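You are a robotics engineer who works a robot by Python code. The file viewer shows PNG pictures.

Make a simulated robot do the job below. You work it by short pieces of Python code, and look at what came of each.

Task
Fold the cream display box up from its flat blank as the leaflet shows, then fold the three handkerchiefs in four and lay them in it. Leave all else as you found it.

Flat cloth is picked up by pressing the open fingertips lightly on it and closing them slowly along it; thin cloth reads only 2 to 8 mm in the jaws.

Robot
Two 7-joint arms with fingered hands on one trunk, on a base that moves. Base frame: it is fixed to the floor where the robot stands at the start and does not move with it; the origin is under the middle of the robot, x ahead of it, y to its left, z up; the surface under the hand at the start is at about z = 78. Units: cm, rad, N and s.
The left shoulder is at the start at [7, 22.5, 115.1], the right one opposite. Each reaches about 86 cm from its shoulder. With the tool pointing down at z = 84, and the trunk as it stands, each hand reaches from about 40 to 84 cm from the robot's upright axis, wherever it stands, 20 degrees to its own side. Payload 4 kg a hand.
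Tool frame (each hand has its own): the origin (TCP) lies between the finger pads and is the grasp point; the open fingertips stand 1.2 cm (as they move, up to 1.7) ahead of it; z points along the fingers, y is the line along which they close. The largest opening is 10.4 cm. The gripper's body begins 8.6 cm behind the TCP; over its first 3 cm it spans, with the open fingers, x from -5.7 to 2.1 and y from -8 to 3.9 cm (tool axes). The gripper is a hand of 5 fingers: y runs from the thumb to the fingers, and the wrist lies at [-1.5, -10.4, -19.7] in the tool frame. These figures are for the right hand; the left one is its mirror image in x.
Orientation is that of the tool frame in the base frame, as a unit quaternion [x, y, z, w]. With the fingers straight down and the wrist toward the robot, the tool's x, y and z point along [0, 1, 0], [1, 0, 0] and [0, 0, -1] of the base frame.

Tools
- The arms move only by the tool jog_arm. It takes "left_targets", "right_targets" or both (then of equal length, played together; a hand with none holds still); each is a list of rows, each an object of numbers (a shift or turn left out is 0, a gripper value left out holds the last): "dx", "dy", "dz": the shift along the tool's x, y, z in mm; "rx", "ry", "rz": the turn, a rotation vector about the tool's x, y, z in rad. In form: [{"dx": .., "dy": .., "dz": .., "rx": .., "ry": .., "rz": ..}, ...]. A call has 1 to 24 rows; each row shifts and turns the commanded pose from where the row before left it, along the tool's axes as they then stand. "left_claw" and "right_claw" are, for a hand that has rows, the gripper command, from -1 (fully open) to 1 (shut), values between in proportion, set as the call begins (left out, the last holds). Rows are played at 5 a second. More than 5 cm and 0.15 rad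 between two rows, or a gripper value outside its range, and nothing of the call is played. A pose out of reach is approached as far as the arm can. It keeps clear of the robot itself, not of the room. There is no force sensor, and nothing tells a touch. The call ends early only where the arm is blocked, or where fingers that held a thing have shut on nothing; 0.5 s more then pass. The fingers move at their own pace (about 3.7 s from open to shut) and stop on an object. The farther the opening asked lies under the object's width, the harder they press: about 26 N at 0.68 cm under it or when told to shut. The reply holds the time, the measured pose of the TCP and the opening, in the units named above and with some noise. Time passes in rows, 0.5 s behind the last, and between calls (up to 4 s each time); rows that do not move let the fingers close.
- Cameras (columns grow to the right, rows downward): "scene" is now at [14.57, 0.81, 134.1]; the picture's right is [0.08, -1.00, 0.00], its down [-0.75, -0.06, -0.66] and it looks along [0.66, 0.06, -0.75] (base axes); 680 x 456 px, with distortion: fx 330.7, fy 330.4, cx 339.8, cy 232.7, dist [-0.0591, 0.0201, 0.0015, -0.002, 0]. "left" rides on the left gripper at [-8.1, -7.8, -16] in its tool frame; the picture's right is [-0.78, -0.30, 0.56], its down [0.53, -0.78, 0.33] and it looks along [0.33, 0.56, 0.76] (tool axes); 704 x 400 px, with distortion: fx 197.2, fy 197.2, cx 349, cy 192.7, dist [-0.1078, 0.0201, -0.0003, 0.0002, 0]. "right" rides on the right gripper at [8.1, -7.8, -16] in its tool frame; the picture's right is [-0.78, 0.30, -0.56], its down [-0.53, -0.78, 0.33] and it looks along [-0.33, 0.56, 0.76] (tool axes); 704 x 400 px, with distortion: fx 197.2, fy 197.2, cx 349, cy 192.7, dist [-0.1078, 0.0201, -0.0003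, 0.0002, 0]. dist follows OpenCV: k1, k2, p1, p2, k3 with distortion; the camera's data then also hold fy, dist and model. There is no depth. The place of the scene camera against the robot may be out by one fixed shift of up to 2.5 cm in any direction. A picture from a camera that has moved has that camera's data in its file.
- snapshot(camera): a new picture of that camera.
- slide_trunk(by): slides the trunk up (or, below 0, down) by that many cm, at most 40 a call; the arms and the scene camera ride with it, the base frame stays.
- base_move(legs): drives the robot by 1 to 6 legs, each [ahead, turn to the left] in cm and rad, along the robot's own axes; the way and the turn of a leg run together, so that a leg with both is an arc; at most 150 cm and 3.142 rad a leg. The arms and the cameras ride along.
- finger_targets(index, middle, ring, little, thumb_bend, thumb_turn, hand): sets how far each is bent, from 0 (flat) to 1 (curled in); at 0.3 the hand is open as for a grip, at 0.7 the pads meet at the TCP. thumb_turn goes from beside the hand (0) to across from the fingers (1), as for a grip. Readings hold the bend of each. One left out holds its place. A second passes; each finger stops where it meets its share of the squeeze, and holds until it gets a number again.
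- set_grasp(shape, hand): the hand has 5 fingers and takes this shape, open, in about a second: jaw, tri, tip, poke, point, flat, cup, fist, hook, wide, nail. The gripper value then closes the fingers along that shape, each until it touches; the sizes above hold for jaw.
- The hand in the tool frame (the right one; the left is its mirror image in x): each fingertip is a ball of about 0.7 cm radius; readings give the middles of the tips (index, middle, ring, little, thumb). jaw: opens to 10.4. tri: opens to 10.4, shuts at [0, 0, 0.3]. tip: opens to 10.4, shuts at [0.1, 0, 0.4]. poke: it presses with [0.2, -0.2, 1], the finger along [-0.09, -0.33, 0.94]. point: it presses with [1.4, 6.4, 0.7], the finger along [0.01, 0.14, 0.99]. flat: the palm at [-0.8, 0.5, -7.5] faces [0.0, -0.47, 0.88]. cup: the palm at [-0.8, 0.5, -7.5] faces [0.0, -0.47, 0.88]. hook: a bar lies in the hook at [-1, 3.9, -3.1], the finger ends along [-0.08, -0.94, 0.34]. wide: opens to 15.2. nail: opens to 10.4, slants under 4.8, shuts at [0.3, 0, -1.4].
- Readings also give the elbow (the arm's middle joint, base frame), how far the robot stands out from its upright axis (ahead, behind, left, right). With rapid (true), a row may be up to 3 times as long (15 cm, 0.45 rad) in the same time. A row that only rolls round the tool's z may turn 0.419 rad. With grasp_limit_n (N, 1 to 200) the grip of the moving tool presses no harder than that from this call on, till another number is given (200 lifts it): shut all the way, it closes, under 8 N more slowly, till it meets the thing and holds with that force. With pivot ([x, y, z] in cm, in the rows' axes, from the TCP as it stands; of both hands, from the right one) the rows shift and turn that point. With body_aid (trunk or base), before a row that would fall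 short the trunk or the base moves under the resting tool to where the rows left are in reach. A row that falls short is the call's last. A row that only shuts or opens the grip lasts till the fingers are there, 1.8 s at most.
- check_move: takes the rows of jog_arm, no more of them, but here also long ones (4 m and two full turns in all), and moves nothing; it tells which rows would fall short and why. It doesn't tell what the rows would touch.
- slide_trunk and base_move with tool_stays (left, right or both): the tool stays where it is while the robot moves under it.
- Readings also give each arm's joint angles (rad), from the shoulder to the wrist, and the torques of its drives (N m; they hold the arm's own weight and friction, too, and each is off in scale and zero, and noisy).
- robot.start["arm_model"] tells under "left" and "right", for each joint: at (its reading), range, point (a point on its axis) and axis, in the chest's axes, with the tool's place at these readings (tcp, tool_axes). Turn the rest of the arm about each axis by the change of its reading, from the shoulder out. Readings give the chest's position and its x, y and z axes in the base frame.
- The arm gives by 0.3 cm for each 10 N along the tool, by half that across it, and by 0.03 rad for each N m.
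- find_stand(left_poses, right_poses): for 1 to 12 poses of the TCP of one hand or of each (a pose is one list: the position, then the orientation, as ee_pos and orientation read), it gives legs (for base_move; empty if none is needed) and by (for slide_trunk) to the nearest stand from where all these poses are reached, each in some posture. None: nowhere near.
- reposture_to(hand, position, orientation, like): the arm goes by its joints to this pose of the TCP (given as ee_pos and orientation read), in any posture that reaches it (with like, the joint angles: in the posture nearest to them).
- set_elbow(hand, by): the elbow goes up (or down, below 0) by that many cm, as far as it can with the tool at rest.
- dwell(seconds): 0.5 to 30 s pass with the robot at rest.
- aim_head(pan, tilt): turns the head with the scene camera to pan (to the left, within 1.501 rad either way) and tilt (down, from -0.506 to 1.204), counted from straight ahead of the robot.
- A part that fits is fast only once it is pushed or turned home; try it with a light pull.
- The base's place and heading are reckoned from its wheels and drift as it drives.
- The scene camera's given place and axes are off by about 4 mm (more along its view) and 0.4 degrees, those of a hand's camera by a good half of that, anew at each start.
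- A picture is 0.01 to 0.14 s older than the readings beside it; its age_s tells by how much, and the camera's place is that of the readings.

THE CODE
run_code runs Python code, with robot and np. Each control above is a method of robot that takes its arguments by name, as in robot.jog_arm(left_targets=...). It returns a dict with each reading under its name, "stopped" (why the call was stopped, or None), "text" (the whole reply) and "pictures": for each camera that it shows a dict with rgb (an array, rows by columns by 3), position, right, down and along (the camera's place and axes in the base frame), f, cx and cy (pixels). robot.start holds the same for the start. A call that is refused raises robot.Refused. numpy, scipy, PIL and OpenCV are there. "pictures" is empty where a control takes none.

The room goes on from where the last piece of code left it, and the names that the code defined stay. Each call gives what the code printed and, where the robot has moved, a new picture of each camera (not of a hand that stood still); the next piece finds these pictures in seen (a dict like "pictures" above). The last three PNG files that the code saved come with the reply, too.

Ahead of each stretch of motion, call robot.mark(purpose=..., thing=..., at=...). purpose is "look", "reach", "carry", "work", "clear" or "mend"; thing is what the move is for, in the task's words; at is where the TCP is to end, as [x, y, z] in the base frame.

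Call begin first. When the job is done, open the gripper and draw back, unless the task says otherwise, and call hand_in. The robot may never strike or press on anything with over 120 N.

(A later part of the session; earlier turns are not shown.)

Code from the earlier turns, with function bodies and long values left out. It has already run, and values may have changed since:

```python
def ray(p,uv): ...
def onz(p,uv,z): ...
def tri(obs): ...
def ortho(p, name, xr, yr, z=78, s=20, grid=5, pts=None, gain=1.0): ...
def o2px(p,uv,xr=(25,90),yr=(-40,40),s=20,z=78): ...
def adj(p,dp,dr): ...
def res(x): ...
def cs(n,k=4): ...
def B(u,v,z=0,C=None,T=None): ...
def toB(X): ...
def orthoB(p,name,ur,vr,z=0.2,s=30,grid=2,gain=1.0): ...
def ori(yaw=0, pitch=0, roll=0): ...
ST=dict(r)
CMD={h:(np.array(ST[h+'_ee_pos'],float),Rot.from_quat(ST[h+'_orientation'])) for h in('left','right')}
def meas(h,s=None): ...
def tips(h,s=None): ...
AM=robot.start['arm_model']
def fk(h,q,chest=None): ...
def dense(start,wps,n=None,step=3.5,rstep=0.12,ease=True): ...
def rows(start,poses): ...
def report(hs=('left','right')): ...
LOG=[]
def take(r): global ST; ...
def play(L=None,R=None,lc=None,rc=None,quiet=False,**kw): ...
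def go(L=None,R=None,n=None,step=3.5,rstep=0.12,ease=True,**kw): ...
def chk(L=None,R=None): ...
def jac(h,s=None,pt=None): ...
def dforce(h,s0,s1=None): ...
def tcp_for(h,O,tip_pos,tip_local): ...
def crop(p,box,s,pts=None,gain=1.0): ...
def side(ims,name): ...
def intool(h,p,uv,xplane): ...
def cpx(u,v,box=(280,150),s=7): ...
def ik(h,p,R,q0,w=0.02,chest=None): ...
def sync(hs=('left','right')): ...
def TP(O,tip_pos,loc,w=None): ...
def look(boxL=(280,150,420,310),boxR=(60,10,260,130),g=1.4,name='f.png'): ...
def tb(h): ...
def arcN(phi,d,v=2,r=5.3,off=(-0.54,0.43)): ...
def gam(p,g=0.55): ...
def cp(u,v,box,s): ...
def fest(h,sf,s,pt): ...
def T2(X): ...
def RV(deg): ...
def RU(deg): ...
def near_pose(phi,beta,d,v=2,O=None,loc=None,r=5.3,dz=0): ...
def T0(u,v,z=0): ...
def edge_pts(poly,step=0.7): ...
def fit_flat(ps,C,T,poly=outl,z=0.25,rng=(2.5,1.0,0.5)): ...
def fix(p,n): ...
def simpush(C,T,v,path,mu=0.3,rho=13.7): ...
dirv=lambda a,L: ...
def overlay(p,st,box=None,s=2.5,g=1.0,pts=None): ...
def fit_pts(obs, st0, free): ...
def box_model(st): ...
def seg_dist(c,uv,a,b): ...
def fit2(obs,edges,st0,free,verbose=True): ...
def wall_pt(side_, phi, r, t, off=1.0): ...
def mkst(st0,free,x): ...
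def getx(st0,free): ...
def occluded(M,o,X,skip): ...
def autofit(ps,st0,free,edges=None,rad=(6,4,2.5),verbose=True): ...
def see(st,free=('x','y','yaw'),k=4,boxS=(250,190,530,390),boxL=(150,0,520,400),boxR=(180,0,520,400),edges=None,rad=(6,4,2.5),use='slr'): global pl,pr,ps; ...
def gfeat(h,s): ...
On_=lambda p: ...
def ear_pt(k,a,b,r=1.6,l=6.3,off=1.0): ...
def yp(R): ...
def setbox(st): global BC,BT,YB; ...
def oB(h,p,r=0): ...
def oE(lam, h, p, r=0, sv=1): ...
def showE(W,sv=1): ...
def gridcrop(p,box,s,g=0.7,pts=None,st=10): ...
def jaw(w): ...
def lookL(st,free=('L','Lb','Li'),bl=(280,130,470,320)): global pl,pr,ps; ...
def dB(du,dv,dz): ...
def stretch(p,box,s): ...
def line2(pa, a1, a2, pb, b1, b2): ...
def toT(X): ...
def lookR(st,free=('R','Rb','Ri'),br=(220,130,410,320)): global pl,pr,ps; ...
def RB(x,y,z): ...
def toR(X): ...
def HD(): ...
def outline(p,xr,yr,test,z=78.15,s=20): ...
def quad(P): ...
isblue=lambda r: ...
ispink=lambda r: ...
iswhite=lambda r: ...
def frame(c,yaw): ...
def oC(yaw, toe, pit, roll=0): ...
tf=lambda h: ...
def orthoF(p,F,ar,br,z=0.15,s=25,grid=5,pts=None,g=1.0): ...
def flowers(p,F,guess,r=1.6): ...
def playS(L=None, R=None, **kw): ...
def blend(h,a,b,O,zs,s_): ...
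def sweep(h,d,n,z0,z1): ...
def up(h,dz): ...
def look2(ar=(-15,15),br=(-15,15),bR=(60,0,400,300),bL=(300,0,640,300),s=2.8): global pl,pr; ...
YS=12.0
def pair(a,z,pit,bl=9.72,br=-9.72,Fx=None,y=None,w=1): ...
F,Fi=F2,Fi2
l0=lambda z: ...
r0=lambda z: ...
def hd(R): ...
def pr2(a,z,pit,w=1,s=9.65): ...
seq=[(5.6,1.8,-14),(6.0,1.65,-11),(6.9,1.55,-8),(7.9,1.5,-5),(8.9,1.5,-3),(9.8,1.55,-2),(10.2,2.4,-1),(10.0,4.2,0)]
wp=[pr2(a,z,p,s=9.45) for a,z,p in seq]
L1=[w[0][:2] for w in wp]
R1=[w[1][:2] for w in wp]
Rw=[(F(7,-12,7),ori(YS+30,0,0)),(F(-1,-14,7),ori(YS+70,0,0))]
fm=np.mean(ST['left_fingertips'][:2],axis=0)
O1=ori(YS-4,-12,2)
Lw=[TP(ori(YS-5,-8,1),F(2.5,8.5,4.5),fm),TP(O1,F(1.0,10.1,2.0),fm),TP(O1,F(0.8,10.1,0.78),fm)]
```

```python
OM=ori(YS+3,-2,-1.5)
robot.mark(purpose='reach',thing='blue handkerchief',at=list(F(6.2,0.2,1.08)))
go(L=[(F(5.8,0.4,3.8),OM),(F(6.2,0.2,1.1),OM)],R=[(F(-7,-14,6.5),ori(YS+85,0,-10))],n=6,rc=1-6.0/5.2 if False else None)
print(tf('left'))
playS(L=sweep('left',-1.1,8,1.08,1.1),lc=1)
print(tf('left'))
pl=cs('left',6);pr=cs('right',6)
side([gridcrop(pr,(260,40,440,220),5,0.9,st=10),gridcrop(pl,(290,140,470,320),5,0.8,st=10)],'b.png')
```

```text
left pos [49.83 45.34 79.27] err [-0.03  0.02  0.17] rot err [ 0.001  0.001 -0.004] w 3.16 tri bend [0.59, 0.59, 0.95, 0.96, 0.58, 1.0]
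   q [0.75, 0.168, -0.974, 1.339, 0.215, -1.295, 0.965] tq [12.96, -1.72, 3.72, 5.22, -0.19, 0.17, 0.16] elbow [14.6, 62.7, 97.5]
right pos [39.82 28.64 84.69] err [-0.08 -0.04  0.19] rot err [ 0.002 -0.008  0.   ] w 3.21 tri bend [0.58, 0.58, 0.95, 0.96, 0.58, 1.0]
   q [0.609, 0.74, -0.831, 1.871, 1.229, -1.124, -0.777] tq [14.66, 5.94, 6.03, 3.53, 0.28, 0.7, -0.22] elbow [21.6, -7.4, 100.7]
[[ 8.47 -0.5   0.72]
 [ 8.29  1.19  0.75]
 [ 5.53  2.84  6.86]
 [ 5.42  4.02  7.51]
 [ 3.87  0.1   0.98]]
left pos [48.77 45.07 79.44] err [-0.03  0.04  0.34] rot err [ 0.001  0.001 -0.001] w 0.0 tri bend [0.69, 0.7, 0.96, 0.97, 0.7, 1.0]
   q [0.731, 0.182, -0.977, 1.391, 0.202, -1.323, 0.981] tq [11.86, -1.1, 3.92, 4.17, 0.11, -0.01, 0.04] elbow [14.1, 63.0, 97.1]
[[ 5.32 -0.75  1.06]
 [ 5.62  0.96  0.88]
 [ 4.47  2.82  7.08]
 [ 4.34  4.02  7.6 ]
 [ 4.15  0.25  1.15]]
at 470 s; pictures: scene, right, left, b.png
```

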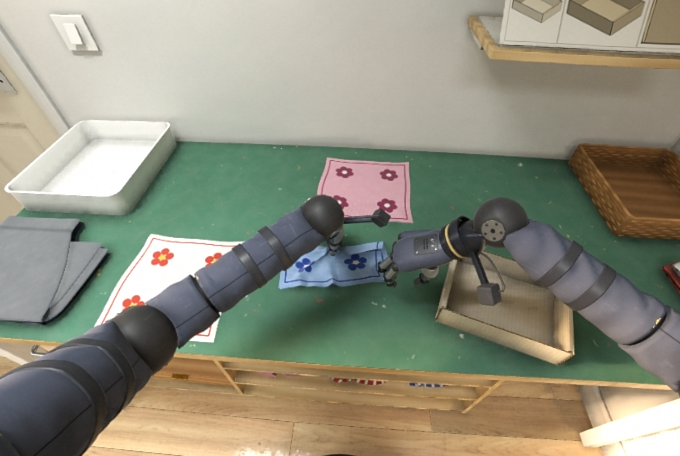

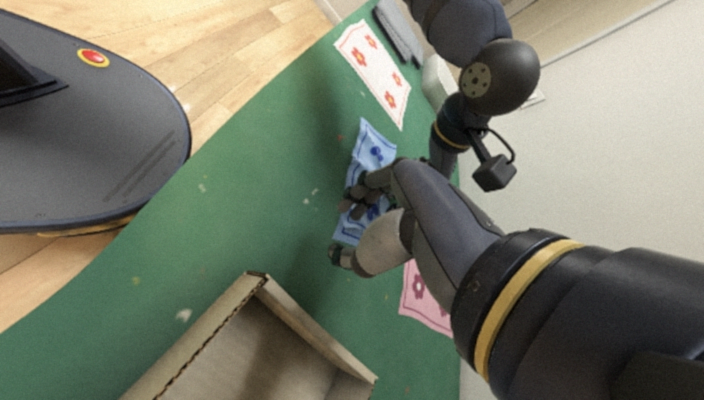

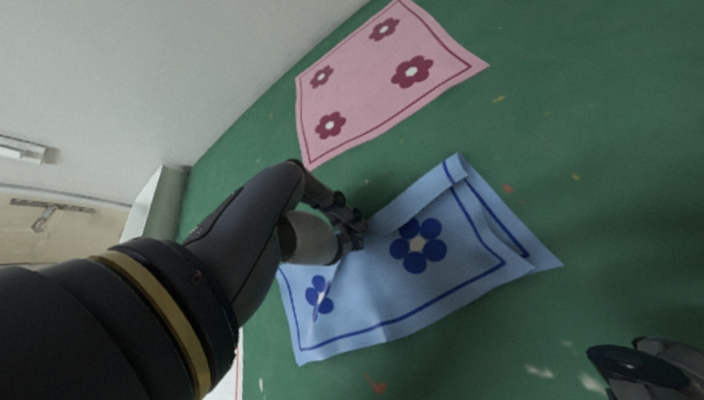

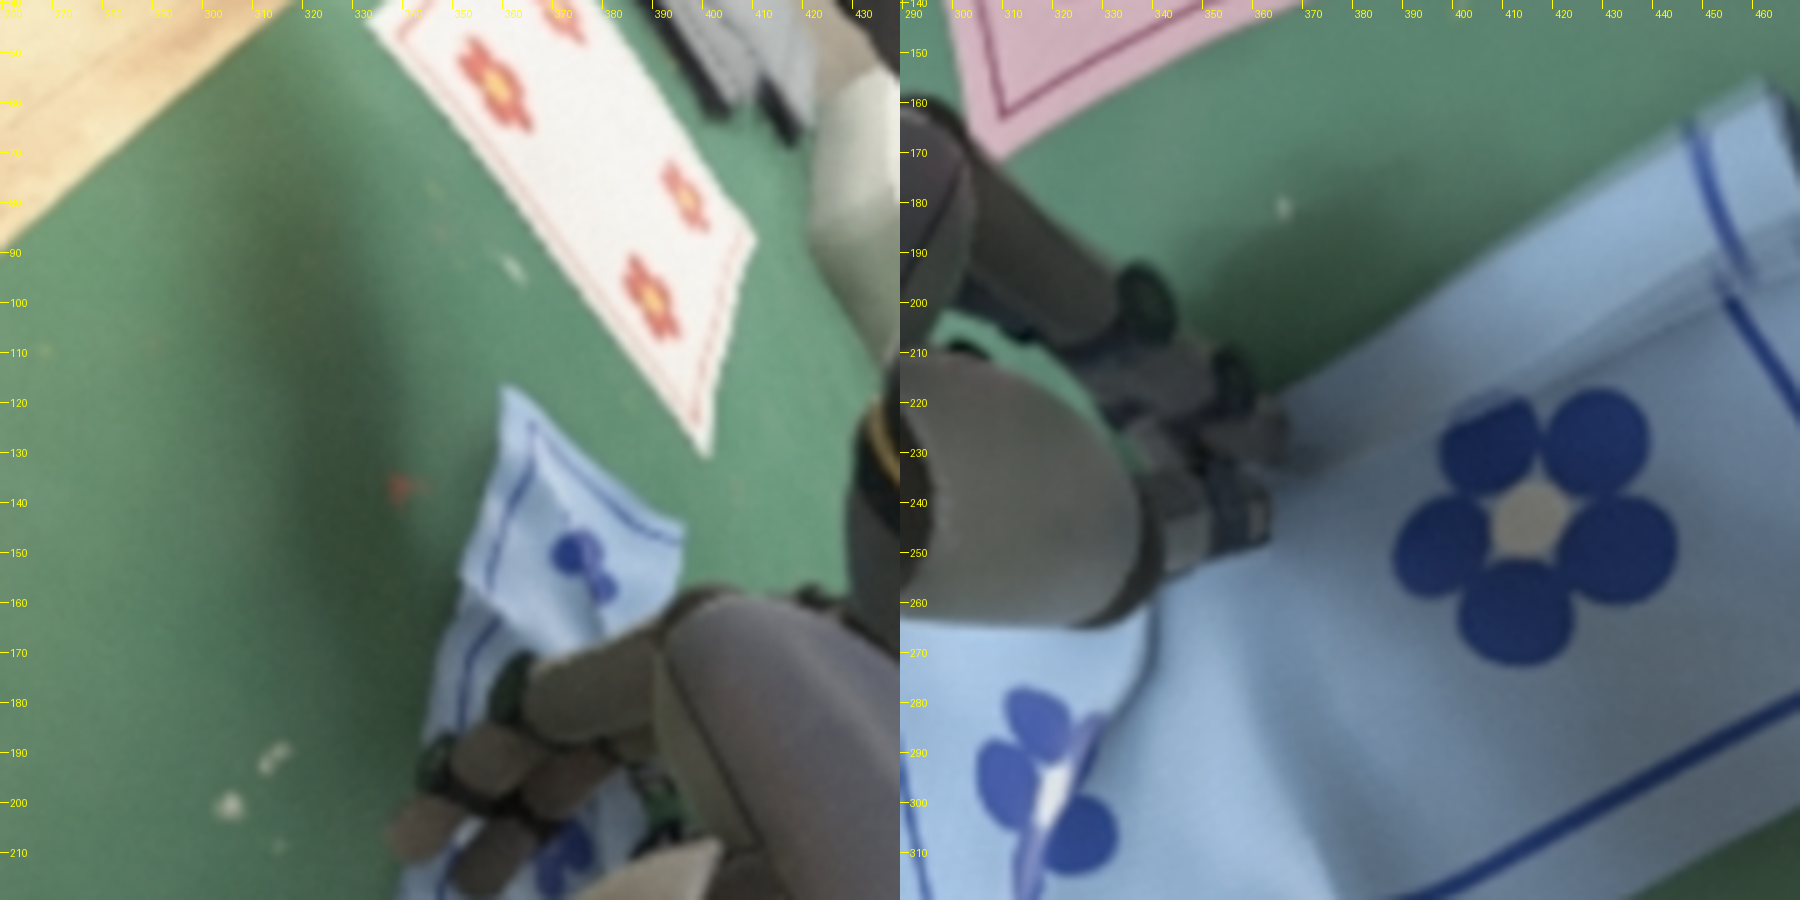

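```python
robot.mark(purpose='work',thing='blue handkerchief',at=list(F(5,0.2,5)))
go(L=[(F(5.1,0.15,2.6),ori(YS+3,-5,0)),(F(5.0,0.15,5),ori(YS+3,-14,0))],n=5)
print(tf('left'))
pl=cs('left',6);pr=cs('right',6);ps=cs('scene',6)
side([gridcrop(ps,(260,210,420,310),6,0.9,st=10),gridcrop(pl,(270,130,560,370),3.2,0.8,st=20)],'b.png')
```

```text
left pos [48.61 45.01 83.36] err [-0.09 -0.01  0.36] rot err [ 0.001  0.006 -0.001] w 0.0 tri bend [0.7, 0.69, 1.0, 1.0, 0.7, 1.0]
   q [0.852, 0.115, -0.897, 1.29, 0.405, -1.529, 0.848] tq [16.36, -1.54, 4.92, 5.91, -0.29, 0.4, 0.16] elbow [17.4, 61.6, 99.9]
[[ 5.05 -0.77  4.92]
 [ 5.36  0.97  4.67]
 [ 6.    2.73 11.74]
 [ 5.81  3.9  12.3 ]
 [ 3.94  0.4   5.19]]
at 472 s; pictures: scene, left, b.png
```

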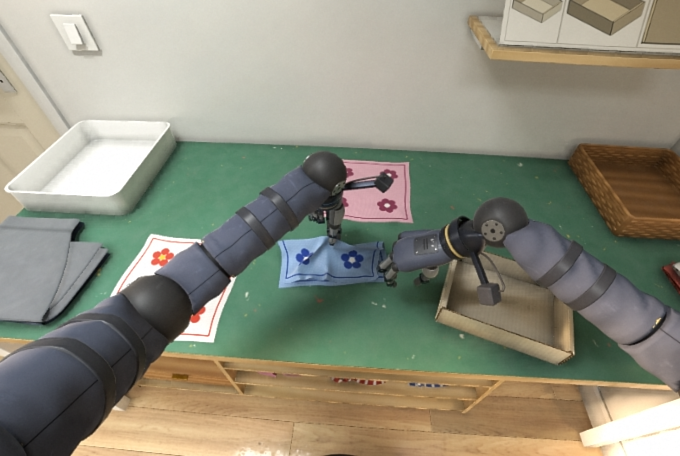

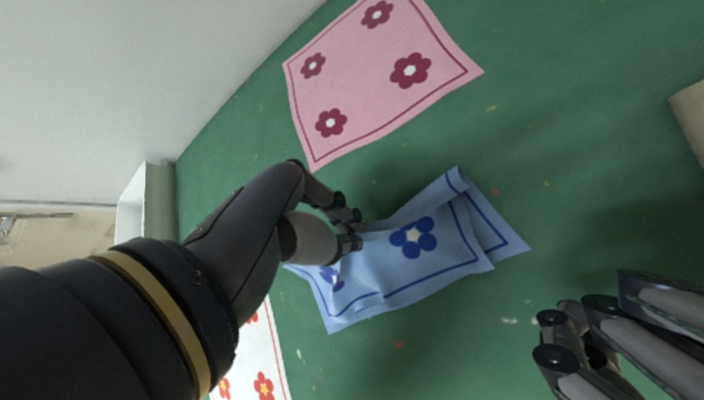

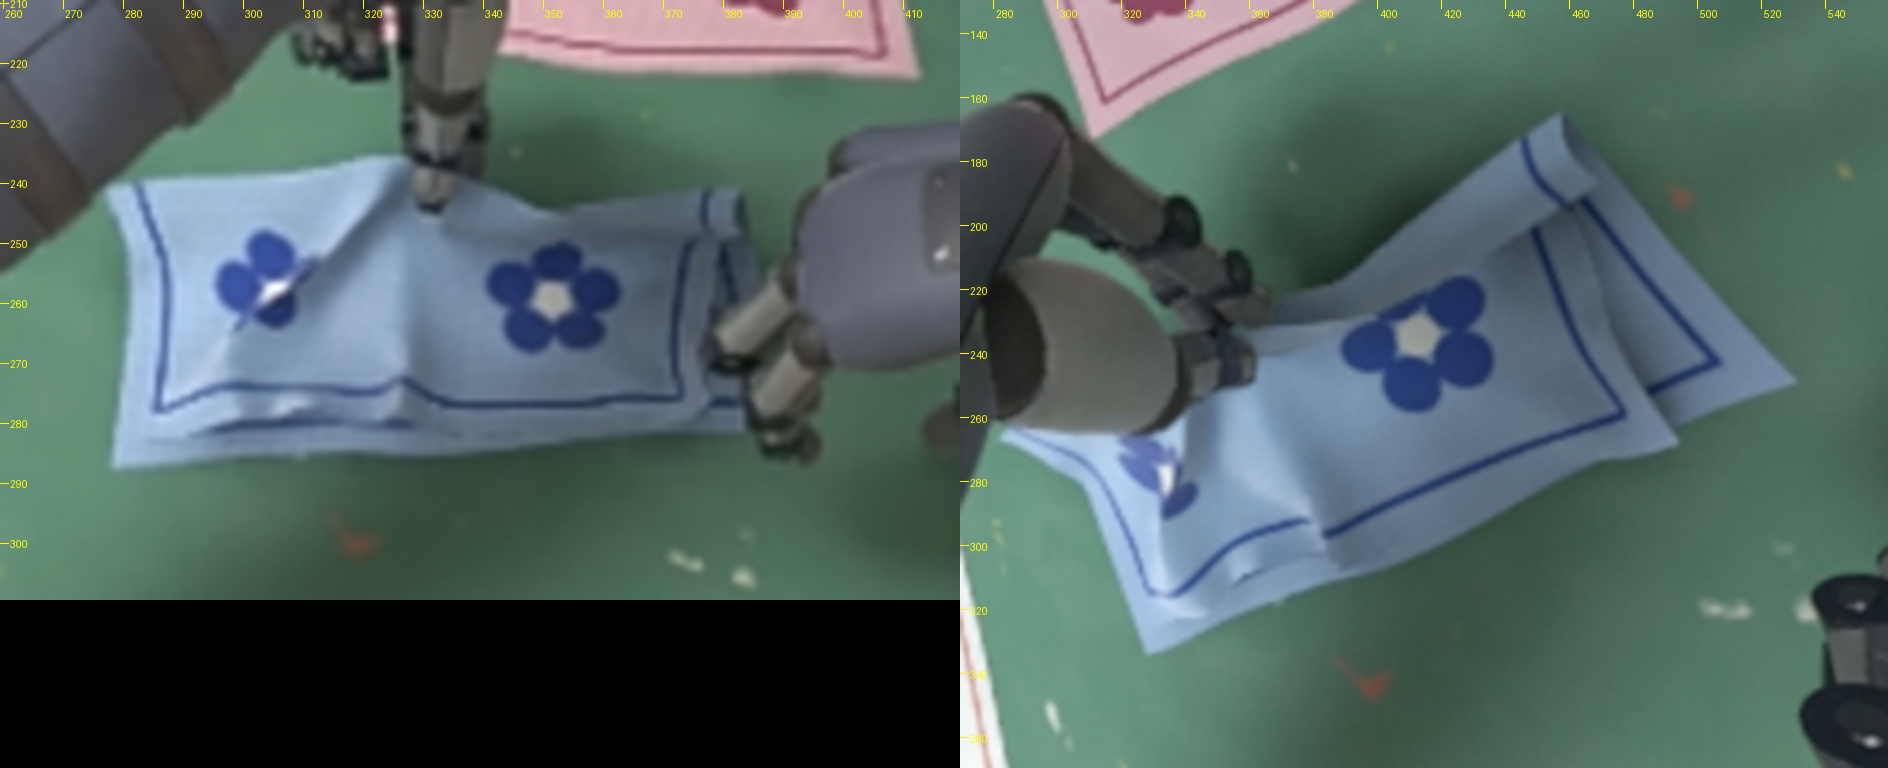

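```python
robot.mark(purpose='work',thing='blue handkerchief',at=list(F(4.5,0.15,8.3)))
Lw=[(F(4.6,0.15,8.3),ori(YS+3,-24,0))]
print(chk(L=Lw)['text'][:100])
go(L=Lw,n=5)
pl=cs('left',6);pr=cs('right',6);ps=cs('scene',6)
side([gridcrop(ps,(260,200,420,310),6,0.9,st=10),gridcrop(pl,(270,130,560,370),3.2,0.8,st=20)],'b.png')
side([orthoF(p,F,(-10,12),(-15,15),s=28) for p in(ps,pl)],'a.png')
```

```text
every row is in reach
left fingertips at the last pose, as now bent (base frame): [[48.5, 44.1, 86.2
left pos [48.3  44.96 86.63] err [-0.01  0.02  0.33] rot err [ 0.001  0.005 -0.001] w 0.0 tri bend [0.7, 0.69, 1.0, 1.0, 0.7, 1.0]
   q [0.951, 0.059, -0.831, 1.162, 0.541, -1.669, 0.764] tq [17.28, -2.6, 4.69, 5.32, -0.03, 0.21, 0.1] elbow [19.7, 60.3, 102.6]
at 473 s; pictures: scene, left, b.png, a.png
```

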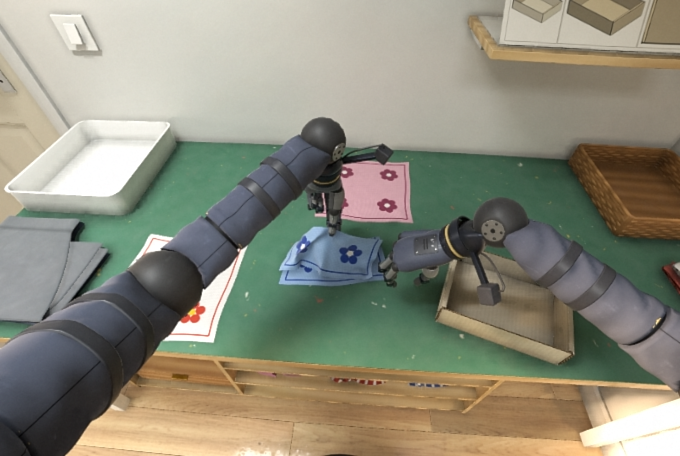

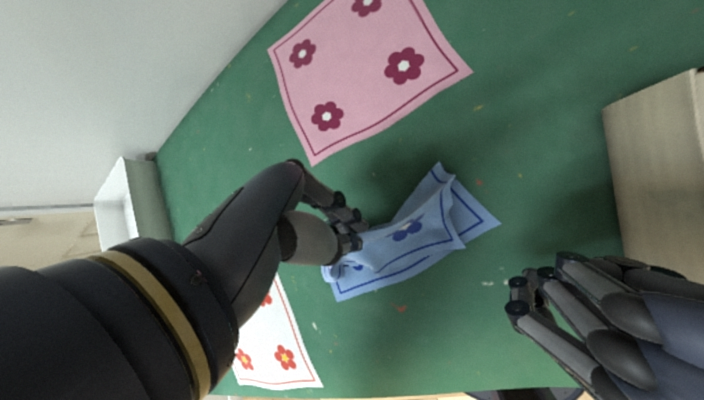

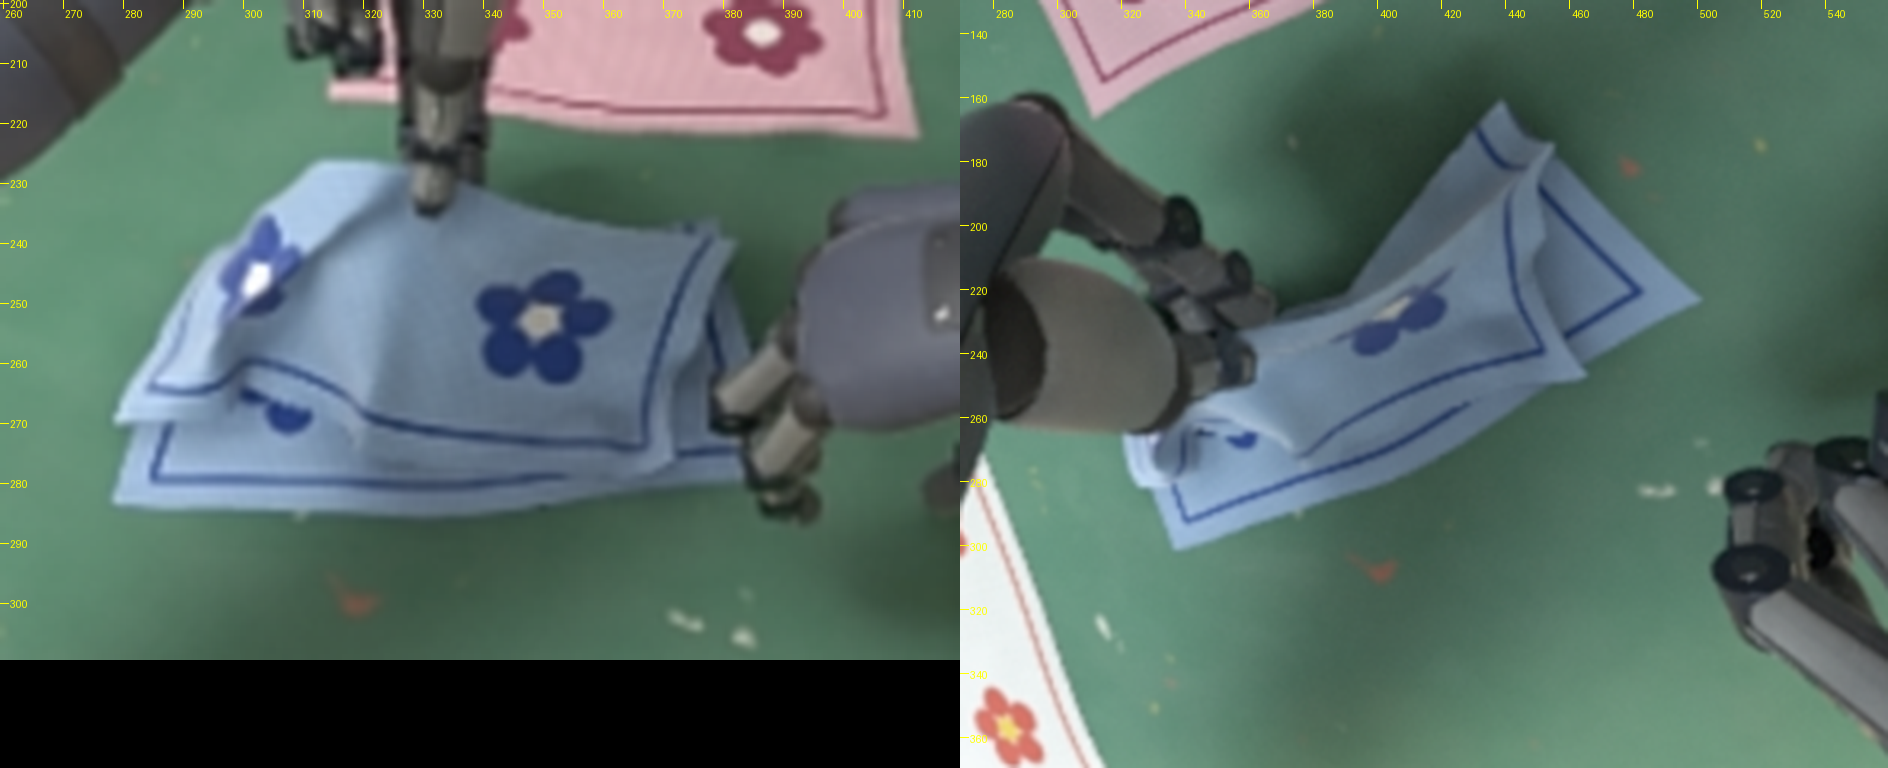

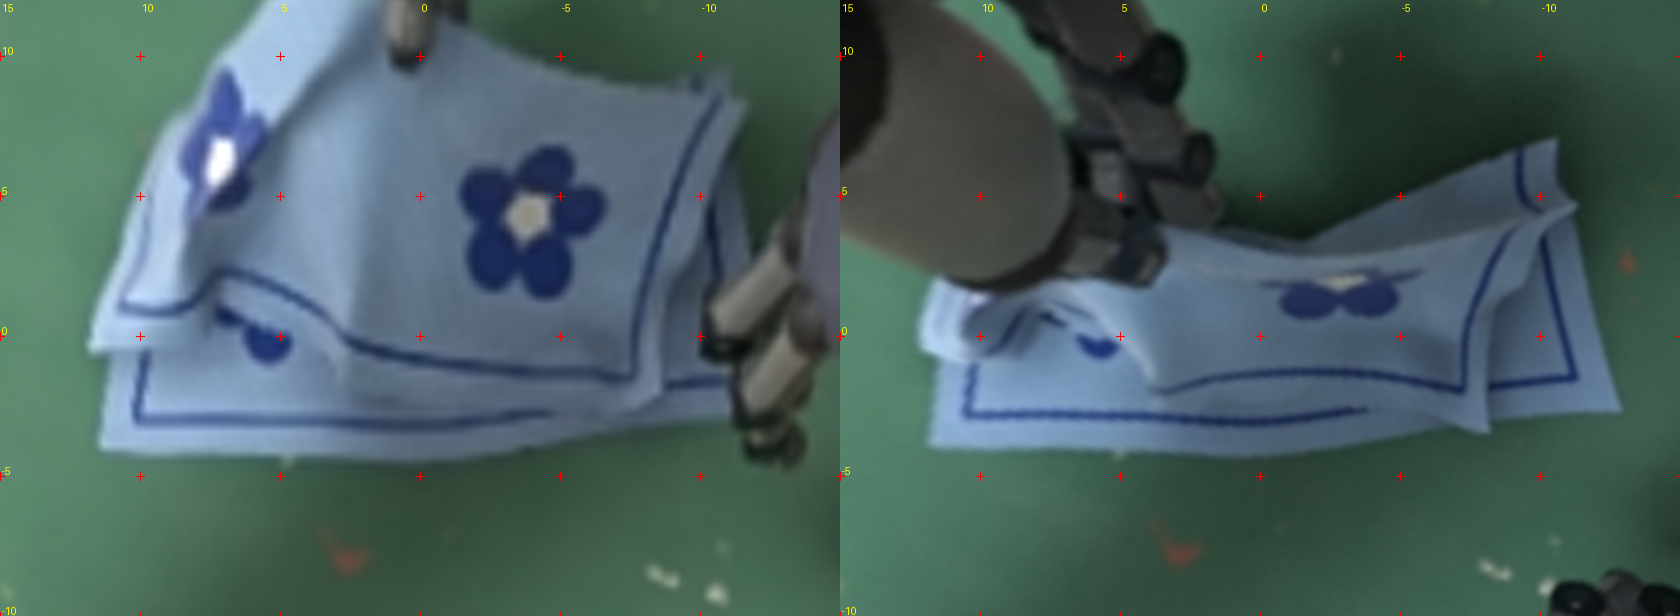

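```python
robot.mark(purpose='mend',thing='blue handkerchief',at=list(F(3.2,0.1,1.8)))
Lw=[(F(6.2,0.2,5.8),ori(YS+3,-20,0)),(F(6.0,0.2,3.0),ori(YS+3,-12,0)),(F(4.8,0.15,1.9),ori(YS+3,-4,0)),(F(3.0,0.1,1.8),ori(YS+3,2,0))]
go(L=Lw,n=10)
pl=cs('left',6);ps=cs('scene',6)
side([gridcrop(ps,(260,200,420,310),6,0.9,st=10),gridcrop(pl,(250,130,600,400),2.8,0.8,st=20)],'b.png')
side([orthoF(p,F,(-10,12),(-15,15),s=28) for p in(ps,pl)],'a.png')
for k in ["left joints allow a turn about the tool's z of","right joints allow a turn about the tool's z of",'trunk travel left (down, up)','stands out','chest position']: print(k,ST[k])
am=robot.start['arm_model']['right']; print([j['range'] for j in am['joints']] if 'joints' in am else am)
print(T0(-36.1,0,0) if True else '', [Fi(T0(-36.1,v,0)).round(1) for v in(0,20,40,60,80)])
```

```text
left pos [46.61 44.61 80.11] err [-0.14  0.06  0.31] rot err [-0.002  0.003 -0.005] w 0.0 tri bend [0.7, 0.69, 1.0, 1.0, 0.7, 1.0]
   q [0.682, 0.218, -1.014, 1.529, 0.105, -1.375, 1.04] tq [13.88, -2.51, 4.82, 5.38, -0.27, 0.27, 0.09] elbow [12.5, 63.9, 96.1]
left joints allow a turn about the tool's z of [2.443, -1.222]
Traceback (most recent call last):
  File "code201", line 7, in <module>
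    for k in ["left joints allow a turn about the tool's z of","right joints allow a turn about the tool's z of",'trunk travel left (down, up)','stands out','chest position']: print(k,ST[k])
                                                                                                                                                                                        ~~^^^
KeyError: "right joints allow a turn about the tool's z of"
at 476 s; pictures: scene, left, b.png, a.png
```

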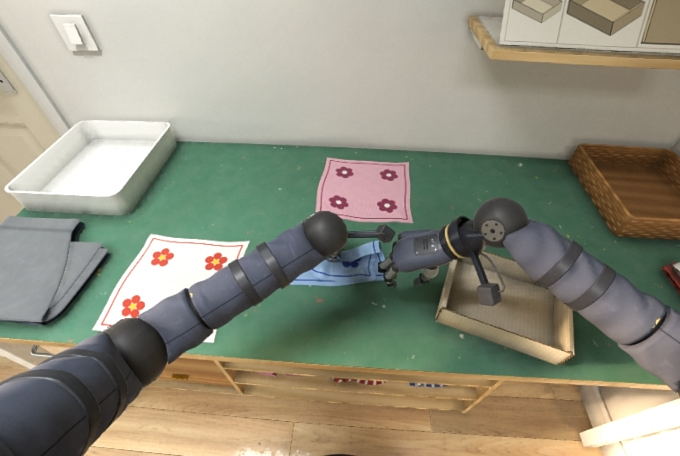

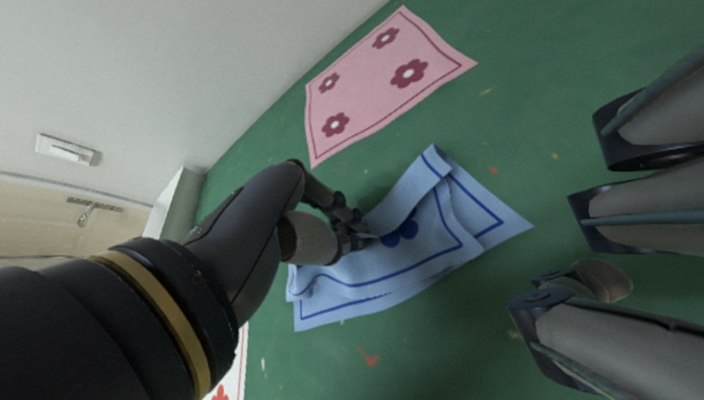

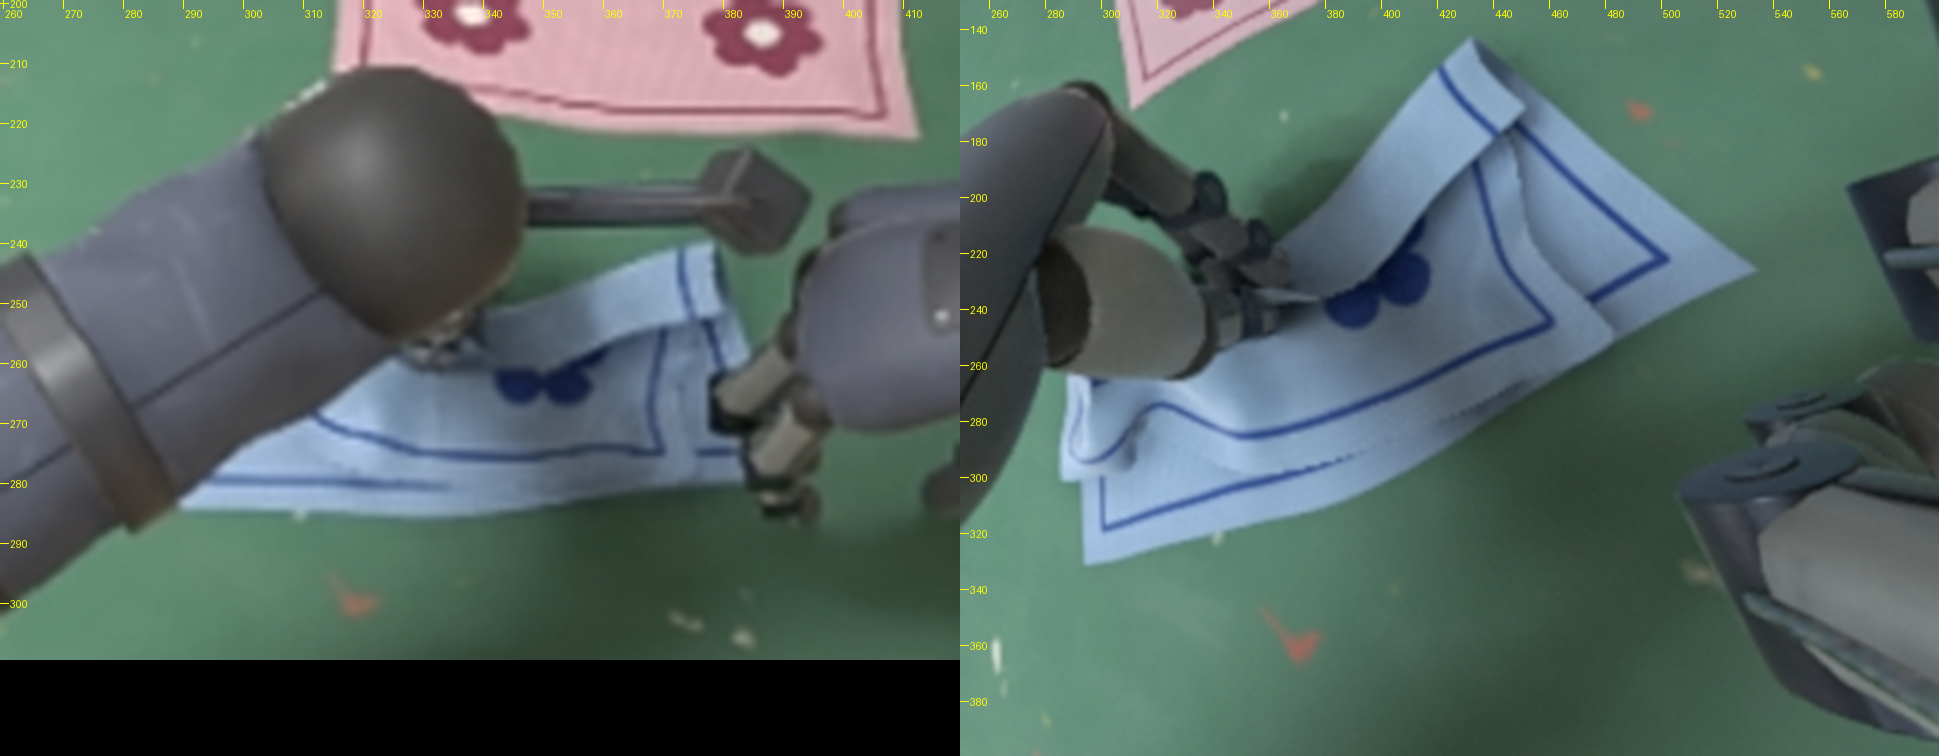

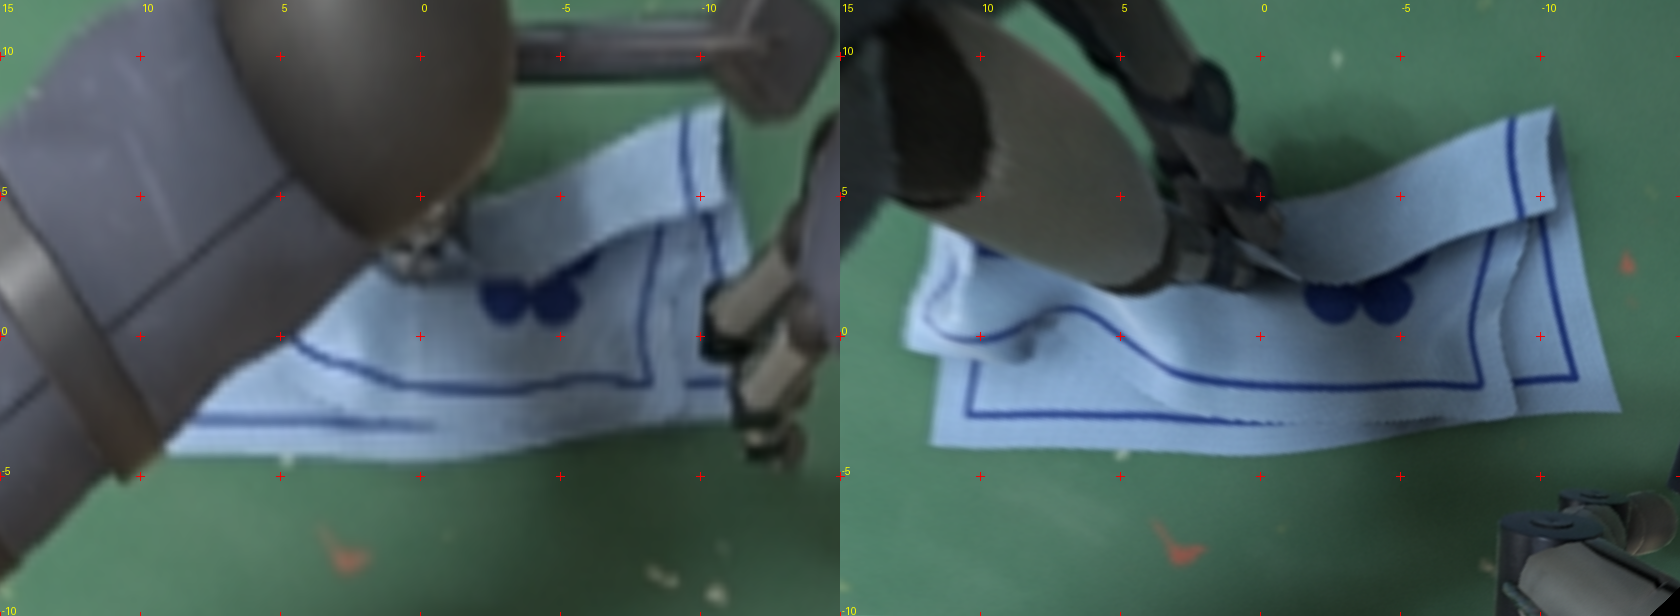

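```python
print(robot.start['arm_model']['right'])
for k in ['trunk travel left (down, up)','stands out','chest position','chest axes','robot x, y, heading']: print(k,ST.get(k))
print([Fi(T0(-36.1,v,0)).round(1) for v in(0,20,40,60,80)],[T0(-36.1,v,0).round(1) for v in(0,80)])
print(chk(L=[CMD['left']])['text'])
```

```text
{'at': [0.93026, 0.74037, -0.93567, 2.20854, 0.66357, -1.70885, 1.09223], 'range': [[-1.15192, 2.96706], [-0.40143, 2.56563], [-2.56563, 2.56563], [0.03491, 2.51327], [-2.86234, 2.86234], [-2.00713, 2.00713], [-3.00197, 3.00197]], 'point': [[6.98, -15.5, 0.01], [6.98, -22.5, 0.01], [12.84, -29.18, -4.36], [28.1, -43.57, -14.25], [32.79, -35.23, -10.97], [38.74, -16.7, -2.87], [42.04, -16.7, -7.26]], 'axis': [[0.0, -1.0, 0.0], [-0.5975, 0.0, -0.8018], [0.592, -0.6745, -0.4412], [0.1602, -0.438, 0.8846], [0.2822, 0.8791, 0.3842], [0.7088, -0.4609, 0.534], [0.6015, -0.0006, -0.7989]], 'slides': [False, False, False, False, False, False, False], 'tcp': [49.17, -15.21, -22.6], 'tool_axes': [[0.0008, 1.0, -0.0001], [1.0, -0.0008, -0.0004], [-0.0004, -0.0001, -1.0]]}
trunk travel left (down, up) [-70.2, 23.8]
stands out [62.0, 27.0, 35.0, 52.0]
chest position [-9.46, 30.65, 120.71]
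chest axes [[0.9786, 0.2058, -0.0001], [-0.2058, 0.9786, 0.0], [0.0001, 0.0, 1.0]]
robot x, y, heading [-9.64, 30.9, 0.21]
[array([-23. , -42.9,   0. ]), array([-21.7, -22.9,   0. ]), array([-20.4,  -2.9,   0. ]), array([-19.,  17.,   0.]), array([-17.7,  37. ,   0. ])] [array([30.2, -2.9, 78. ]), array([18.9, 76.3, 78. ])]
every row is in reach
left fingertips at the last pose, as now bent (base frame): [[47.1, 43.8, 79.7], [47.1, 45.5, 79.5], [45.5, 46.9, 86.6], [45.0, 48.0, 87.1], [45.7, 44.7, 79.7]]
at 476 s; pictures: scene
```

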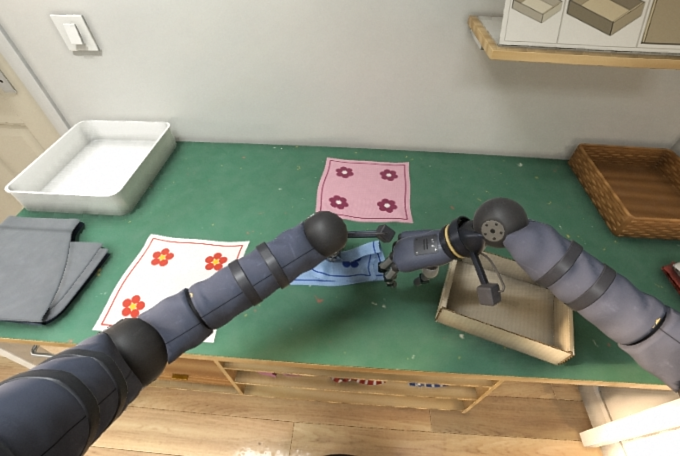

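```python
ps=cs('scene',8)
# table front edge: green top -> wood edge, in the ortho picture
im=orthoF(ps,F,(-28,-12),(-45,45),z=0.0,s=20); raw=im.raw.astype(float); im.save('a.png')
gr=raw[...,1]-raw[...,0]
pts=[]
for j in range(100,raw.shape[1]-100,20):
    col=gr[:,j-5:j+5].mean(1); b=45-(j+.5)/20
    a_exp=-20.2+0.066*b; i0=int((-12-a_exp)*20)
    seg=col[i0-30:i0+30]
    if seg[:10].mean()>25 and seg[-15:].mean()<-10:
        thr=(seg[:10].mean()+seg[-22:-12].mean())/2; k=np.argmax(seg<thr); pts.append((b,-12-(i0-30+k)/20))
pts=np.array(pts); c=np.polyfit(pts[:,0],pts[:,1],1); print(c,len(pts),np.std(pts[:,1]-np.polyval(c,pts[:,0])),pts[[0,-1]])
# posture model test
for i in (-1,-3,-8,-12,-16,-22,-26):
    s=LOG[i]
    for h in('left','right'):
        p,R=meas(h,s); q=np.array(s[h+'_joint angles'])
        r=ik(h,p,R,np.array(AM[h]['at']),w=0.05,chest=np.array(s['chest position']))
        print(i,h[0],q.round(2),r[0],np.round(s[h+'_elbow']),r[2])
```

```text
[  0.07315953 -20.66508801] 60 0.35847221302173654 [[ 23.975 -17.1  ]
 [-39.025 -23.4  ]]
-1 l [ 0.68  0.22 -1.01  1.53  0.1  -1.38  1.04] [ 0.65  0.2  -0.97  1.53  0.08 -1.38  1.  ] [12. 64. 96.] [12.  63.2 95.5]
-1 r [ 0.61  0.74 -0.83  1.87  1.23 -1.12 -0.78] [ 0.67  0.78 -0.92  1.87  1.26 -1.07 -0.76] [ 22.  -7. 101.] [ 22.4  -8.1 102.1]
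-3 l [ 0.85  0.12 -0.9   1.29  0.4  -1.53  0.85] [ 0.84  0.11 -0.88  1.29  0.39 -1.53  0.84] [ 17.  62. 100.] [17.3 61.3 99.7]
-3 r [ 0.61  0.74 -0.83  1.87  1.23 -1.12 -0.78] [ 0.67  0.78 -0.92  1.87  1.26 -1.07 -0.76] [ 22.  -7. 101.] [ 22.4  -8.1 102.1]
-8 l [ 0.66  0.47 -0.92  1.68  0.46 -1.45  0.78] [ 0.62  0.43 -0.85  1.68  0.42 -1.48  0.73] [ 9. 71. 98.] [ 8.5 70.2 96.5]
-8 r [ 0.73  0.61 -0.81  1.6   1.25 -1.19 -0.59] [ 0.74  0.62 -0.82  1.6   1.26 -1.18 -0.59] [ 25.  -3. 101.] [ 24.9  -3.4 101. ]
-12 l [ 0.7   0.58 -0.86  2.12  0.47 -1.62  0.87] [ 0.64  0.54 -0.78  2.12  0.43 -1.65  0.81] [  8.  75. 100.] [ 7.7 73.3 98.2]
-12 r [ 0.63  0.4  -0.78  2.08  0.35 -1.69  0.75] [ 0.89  0.57 -1.09  2.08  0.52 -1.56  1.02] [23.  3. 96.] [ 27.7  -1.3 103.2]
-16 l [ 0.48  0.6  -0.95  1.96  0.03 -1.14  0.96] [ 0.4   0.55 -0.84  1.96  0.02 -1.14  0.85] [ 3. 74. 96.] [ 1.7 72.2 94.4]
-16 r [ 0.51  0.39 -0.91  1.86  0.15 -1.39  0.78] [ 0.75  0.51 -1.22  1.85  0.28 -1.33  1.05] [20.  3. 94.] [25.4  0.3 99.4]
-22 l [ 0.57  0.42 -0.82  1.81  0.16 -1.51  0.92] [ 0.6   0.44 -0.85  1.81  0.18 -1.51  0.95] [ 8. 70. 96.] [ 7.9 70.3 96.2]
-22 r [ 0.44  0.47 -0.9   1.95  0.18 -1.34  0.74] [ 0.7   0.6  -1.23  1.95  0.27 -1.28  1.01] [18. -0. 94.] [23.8 -2.8 99.4]
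-26 l [ 0.43  0.54 -0.91  1.96  0.16 -1.34  0.86] [ 0.42  0.54 -0.9   1.95  0.15 -1.34  0.85] [ 2. 72. 95.] [ 2.3 71.9 94.5]
-26 r [ 0.55  0.39 -0.88  1.7   0.21 -1.26  0.7 ] [ 0.77  0.5  -1.2   1.7   0.34 -1.2   0.96] [21.  3. 95.] [25.7  0.4 99.7]
at 476 s; pictures: a.png
```

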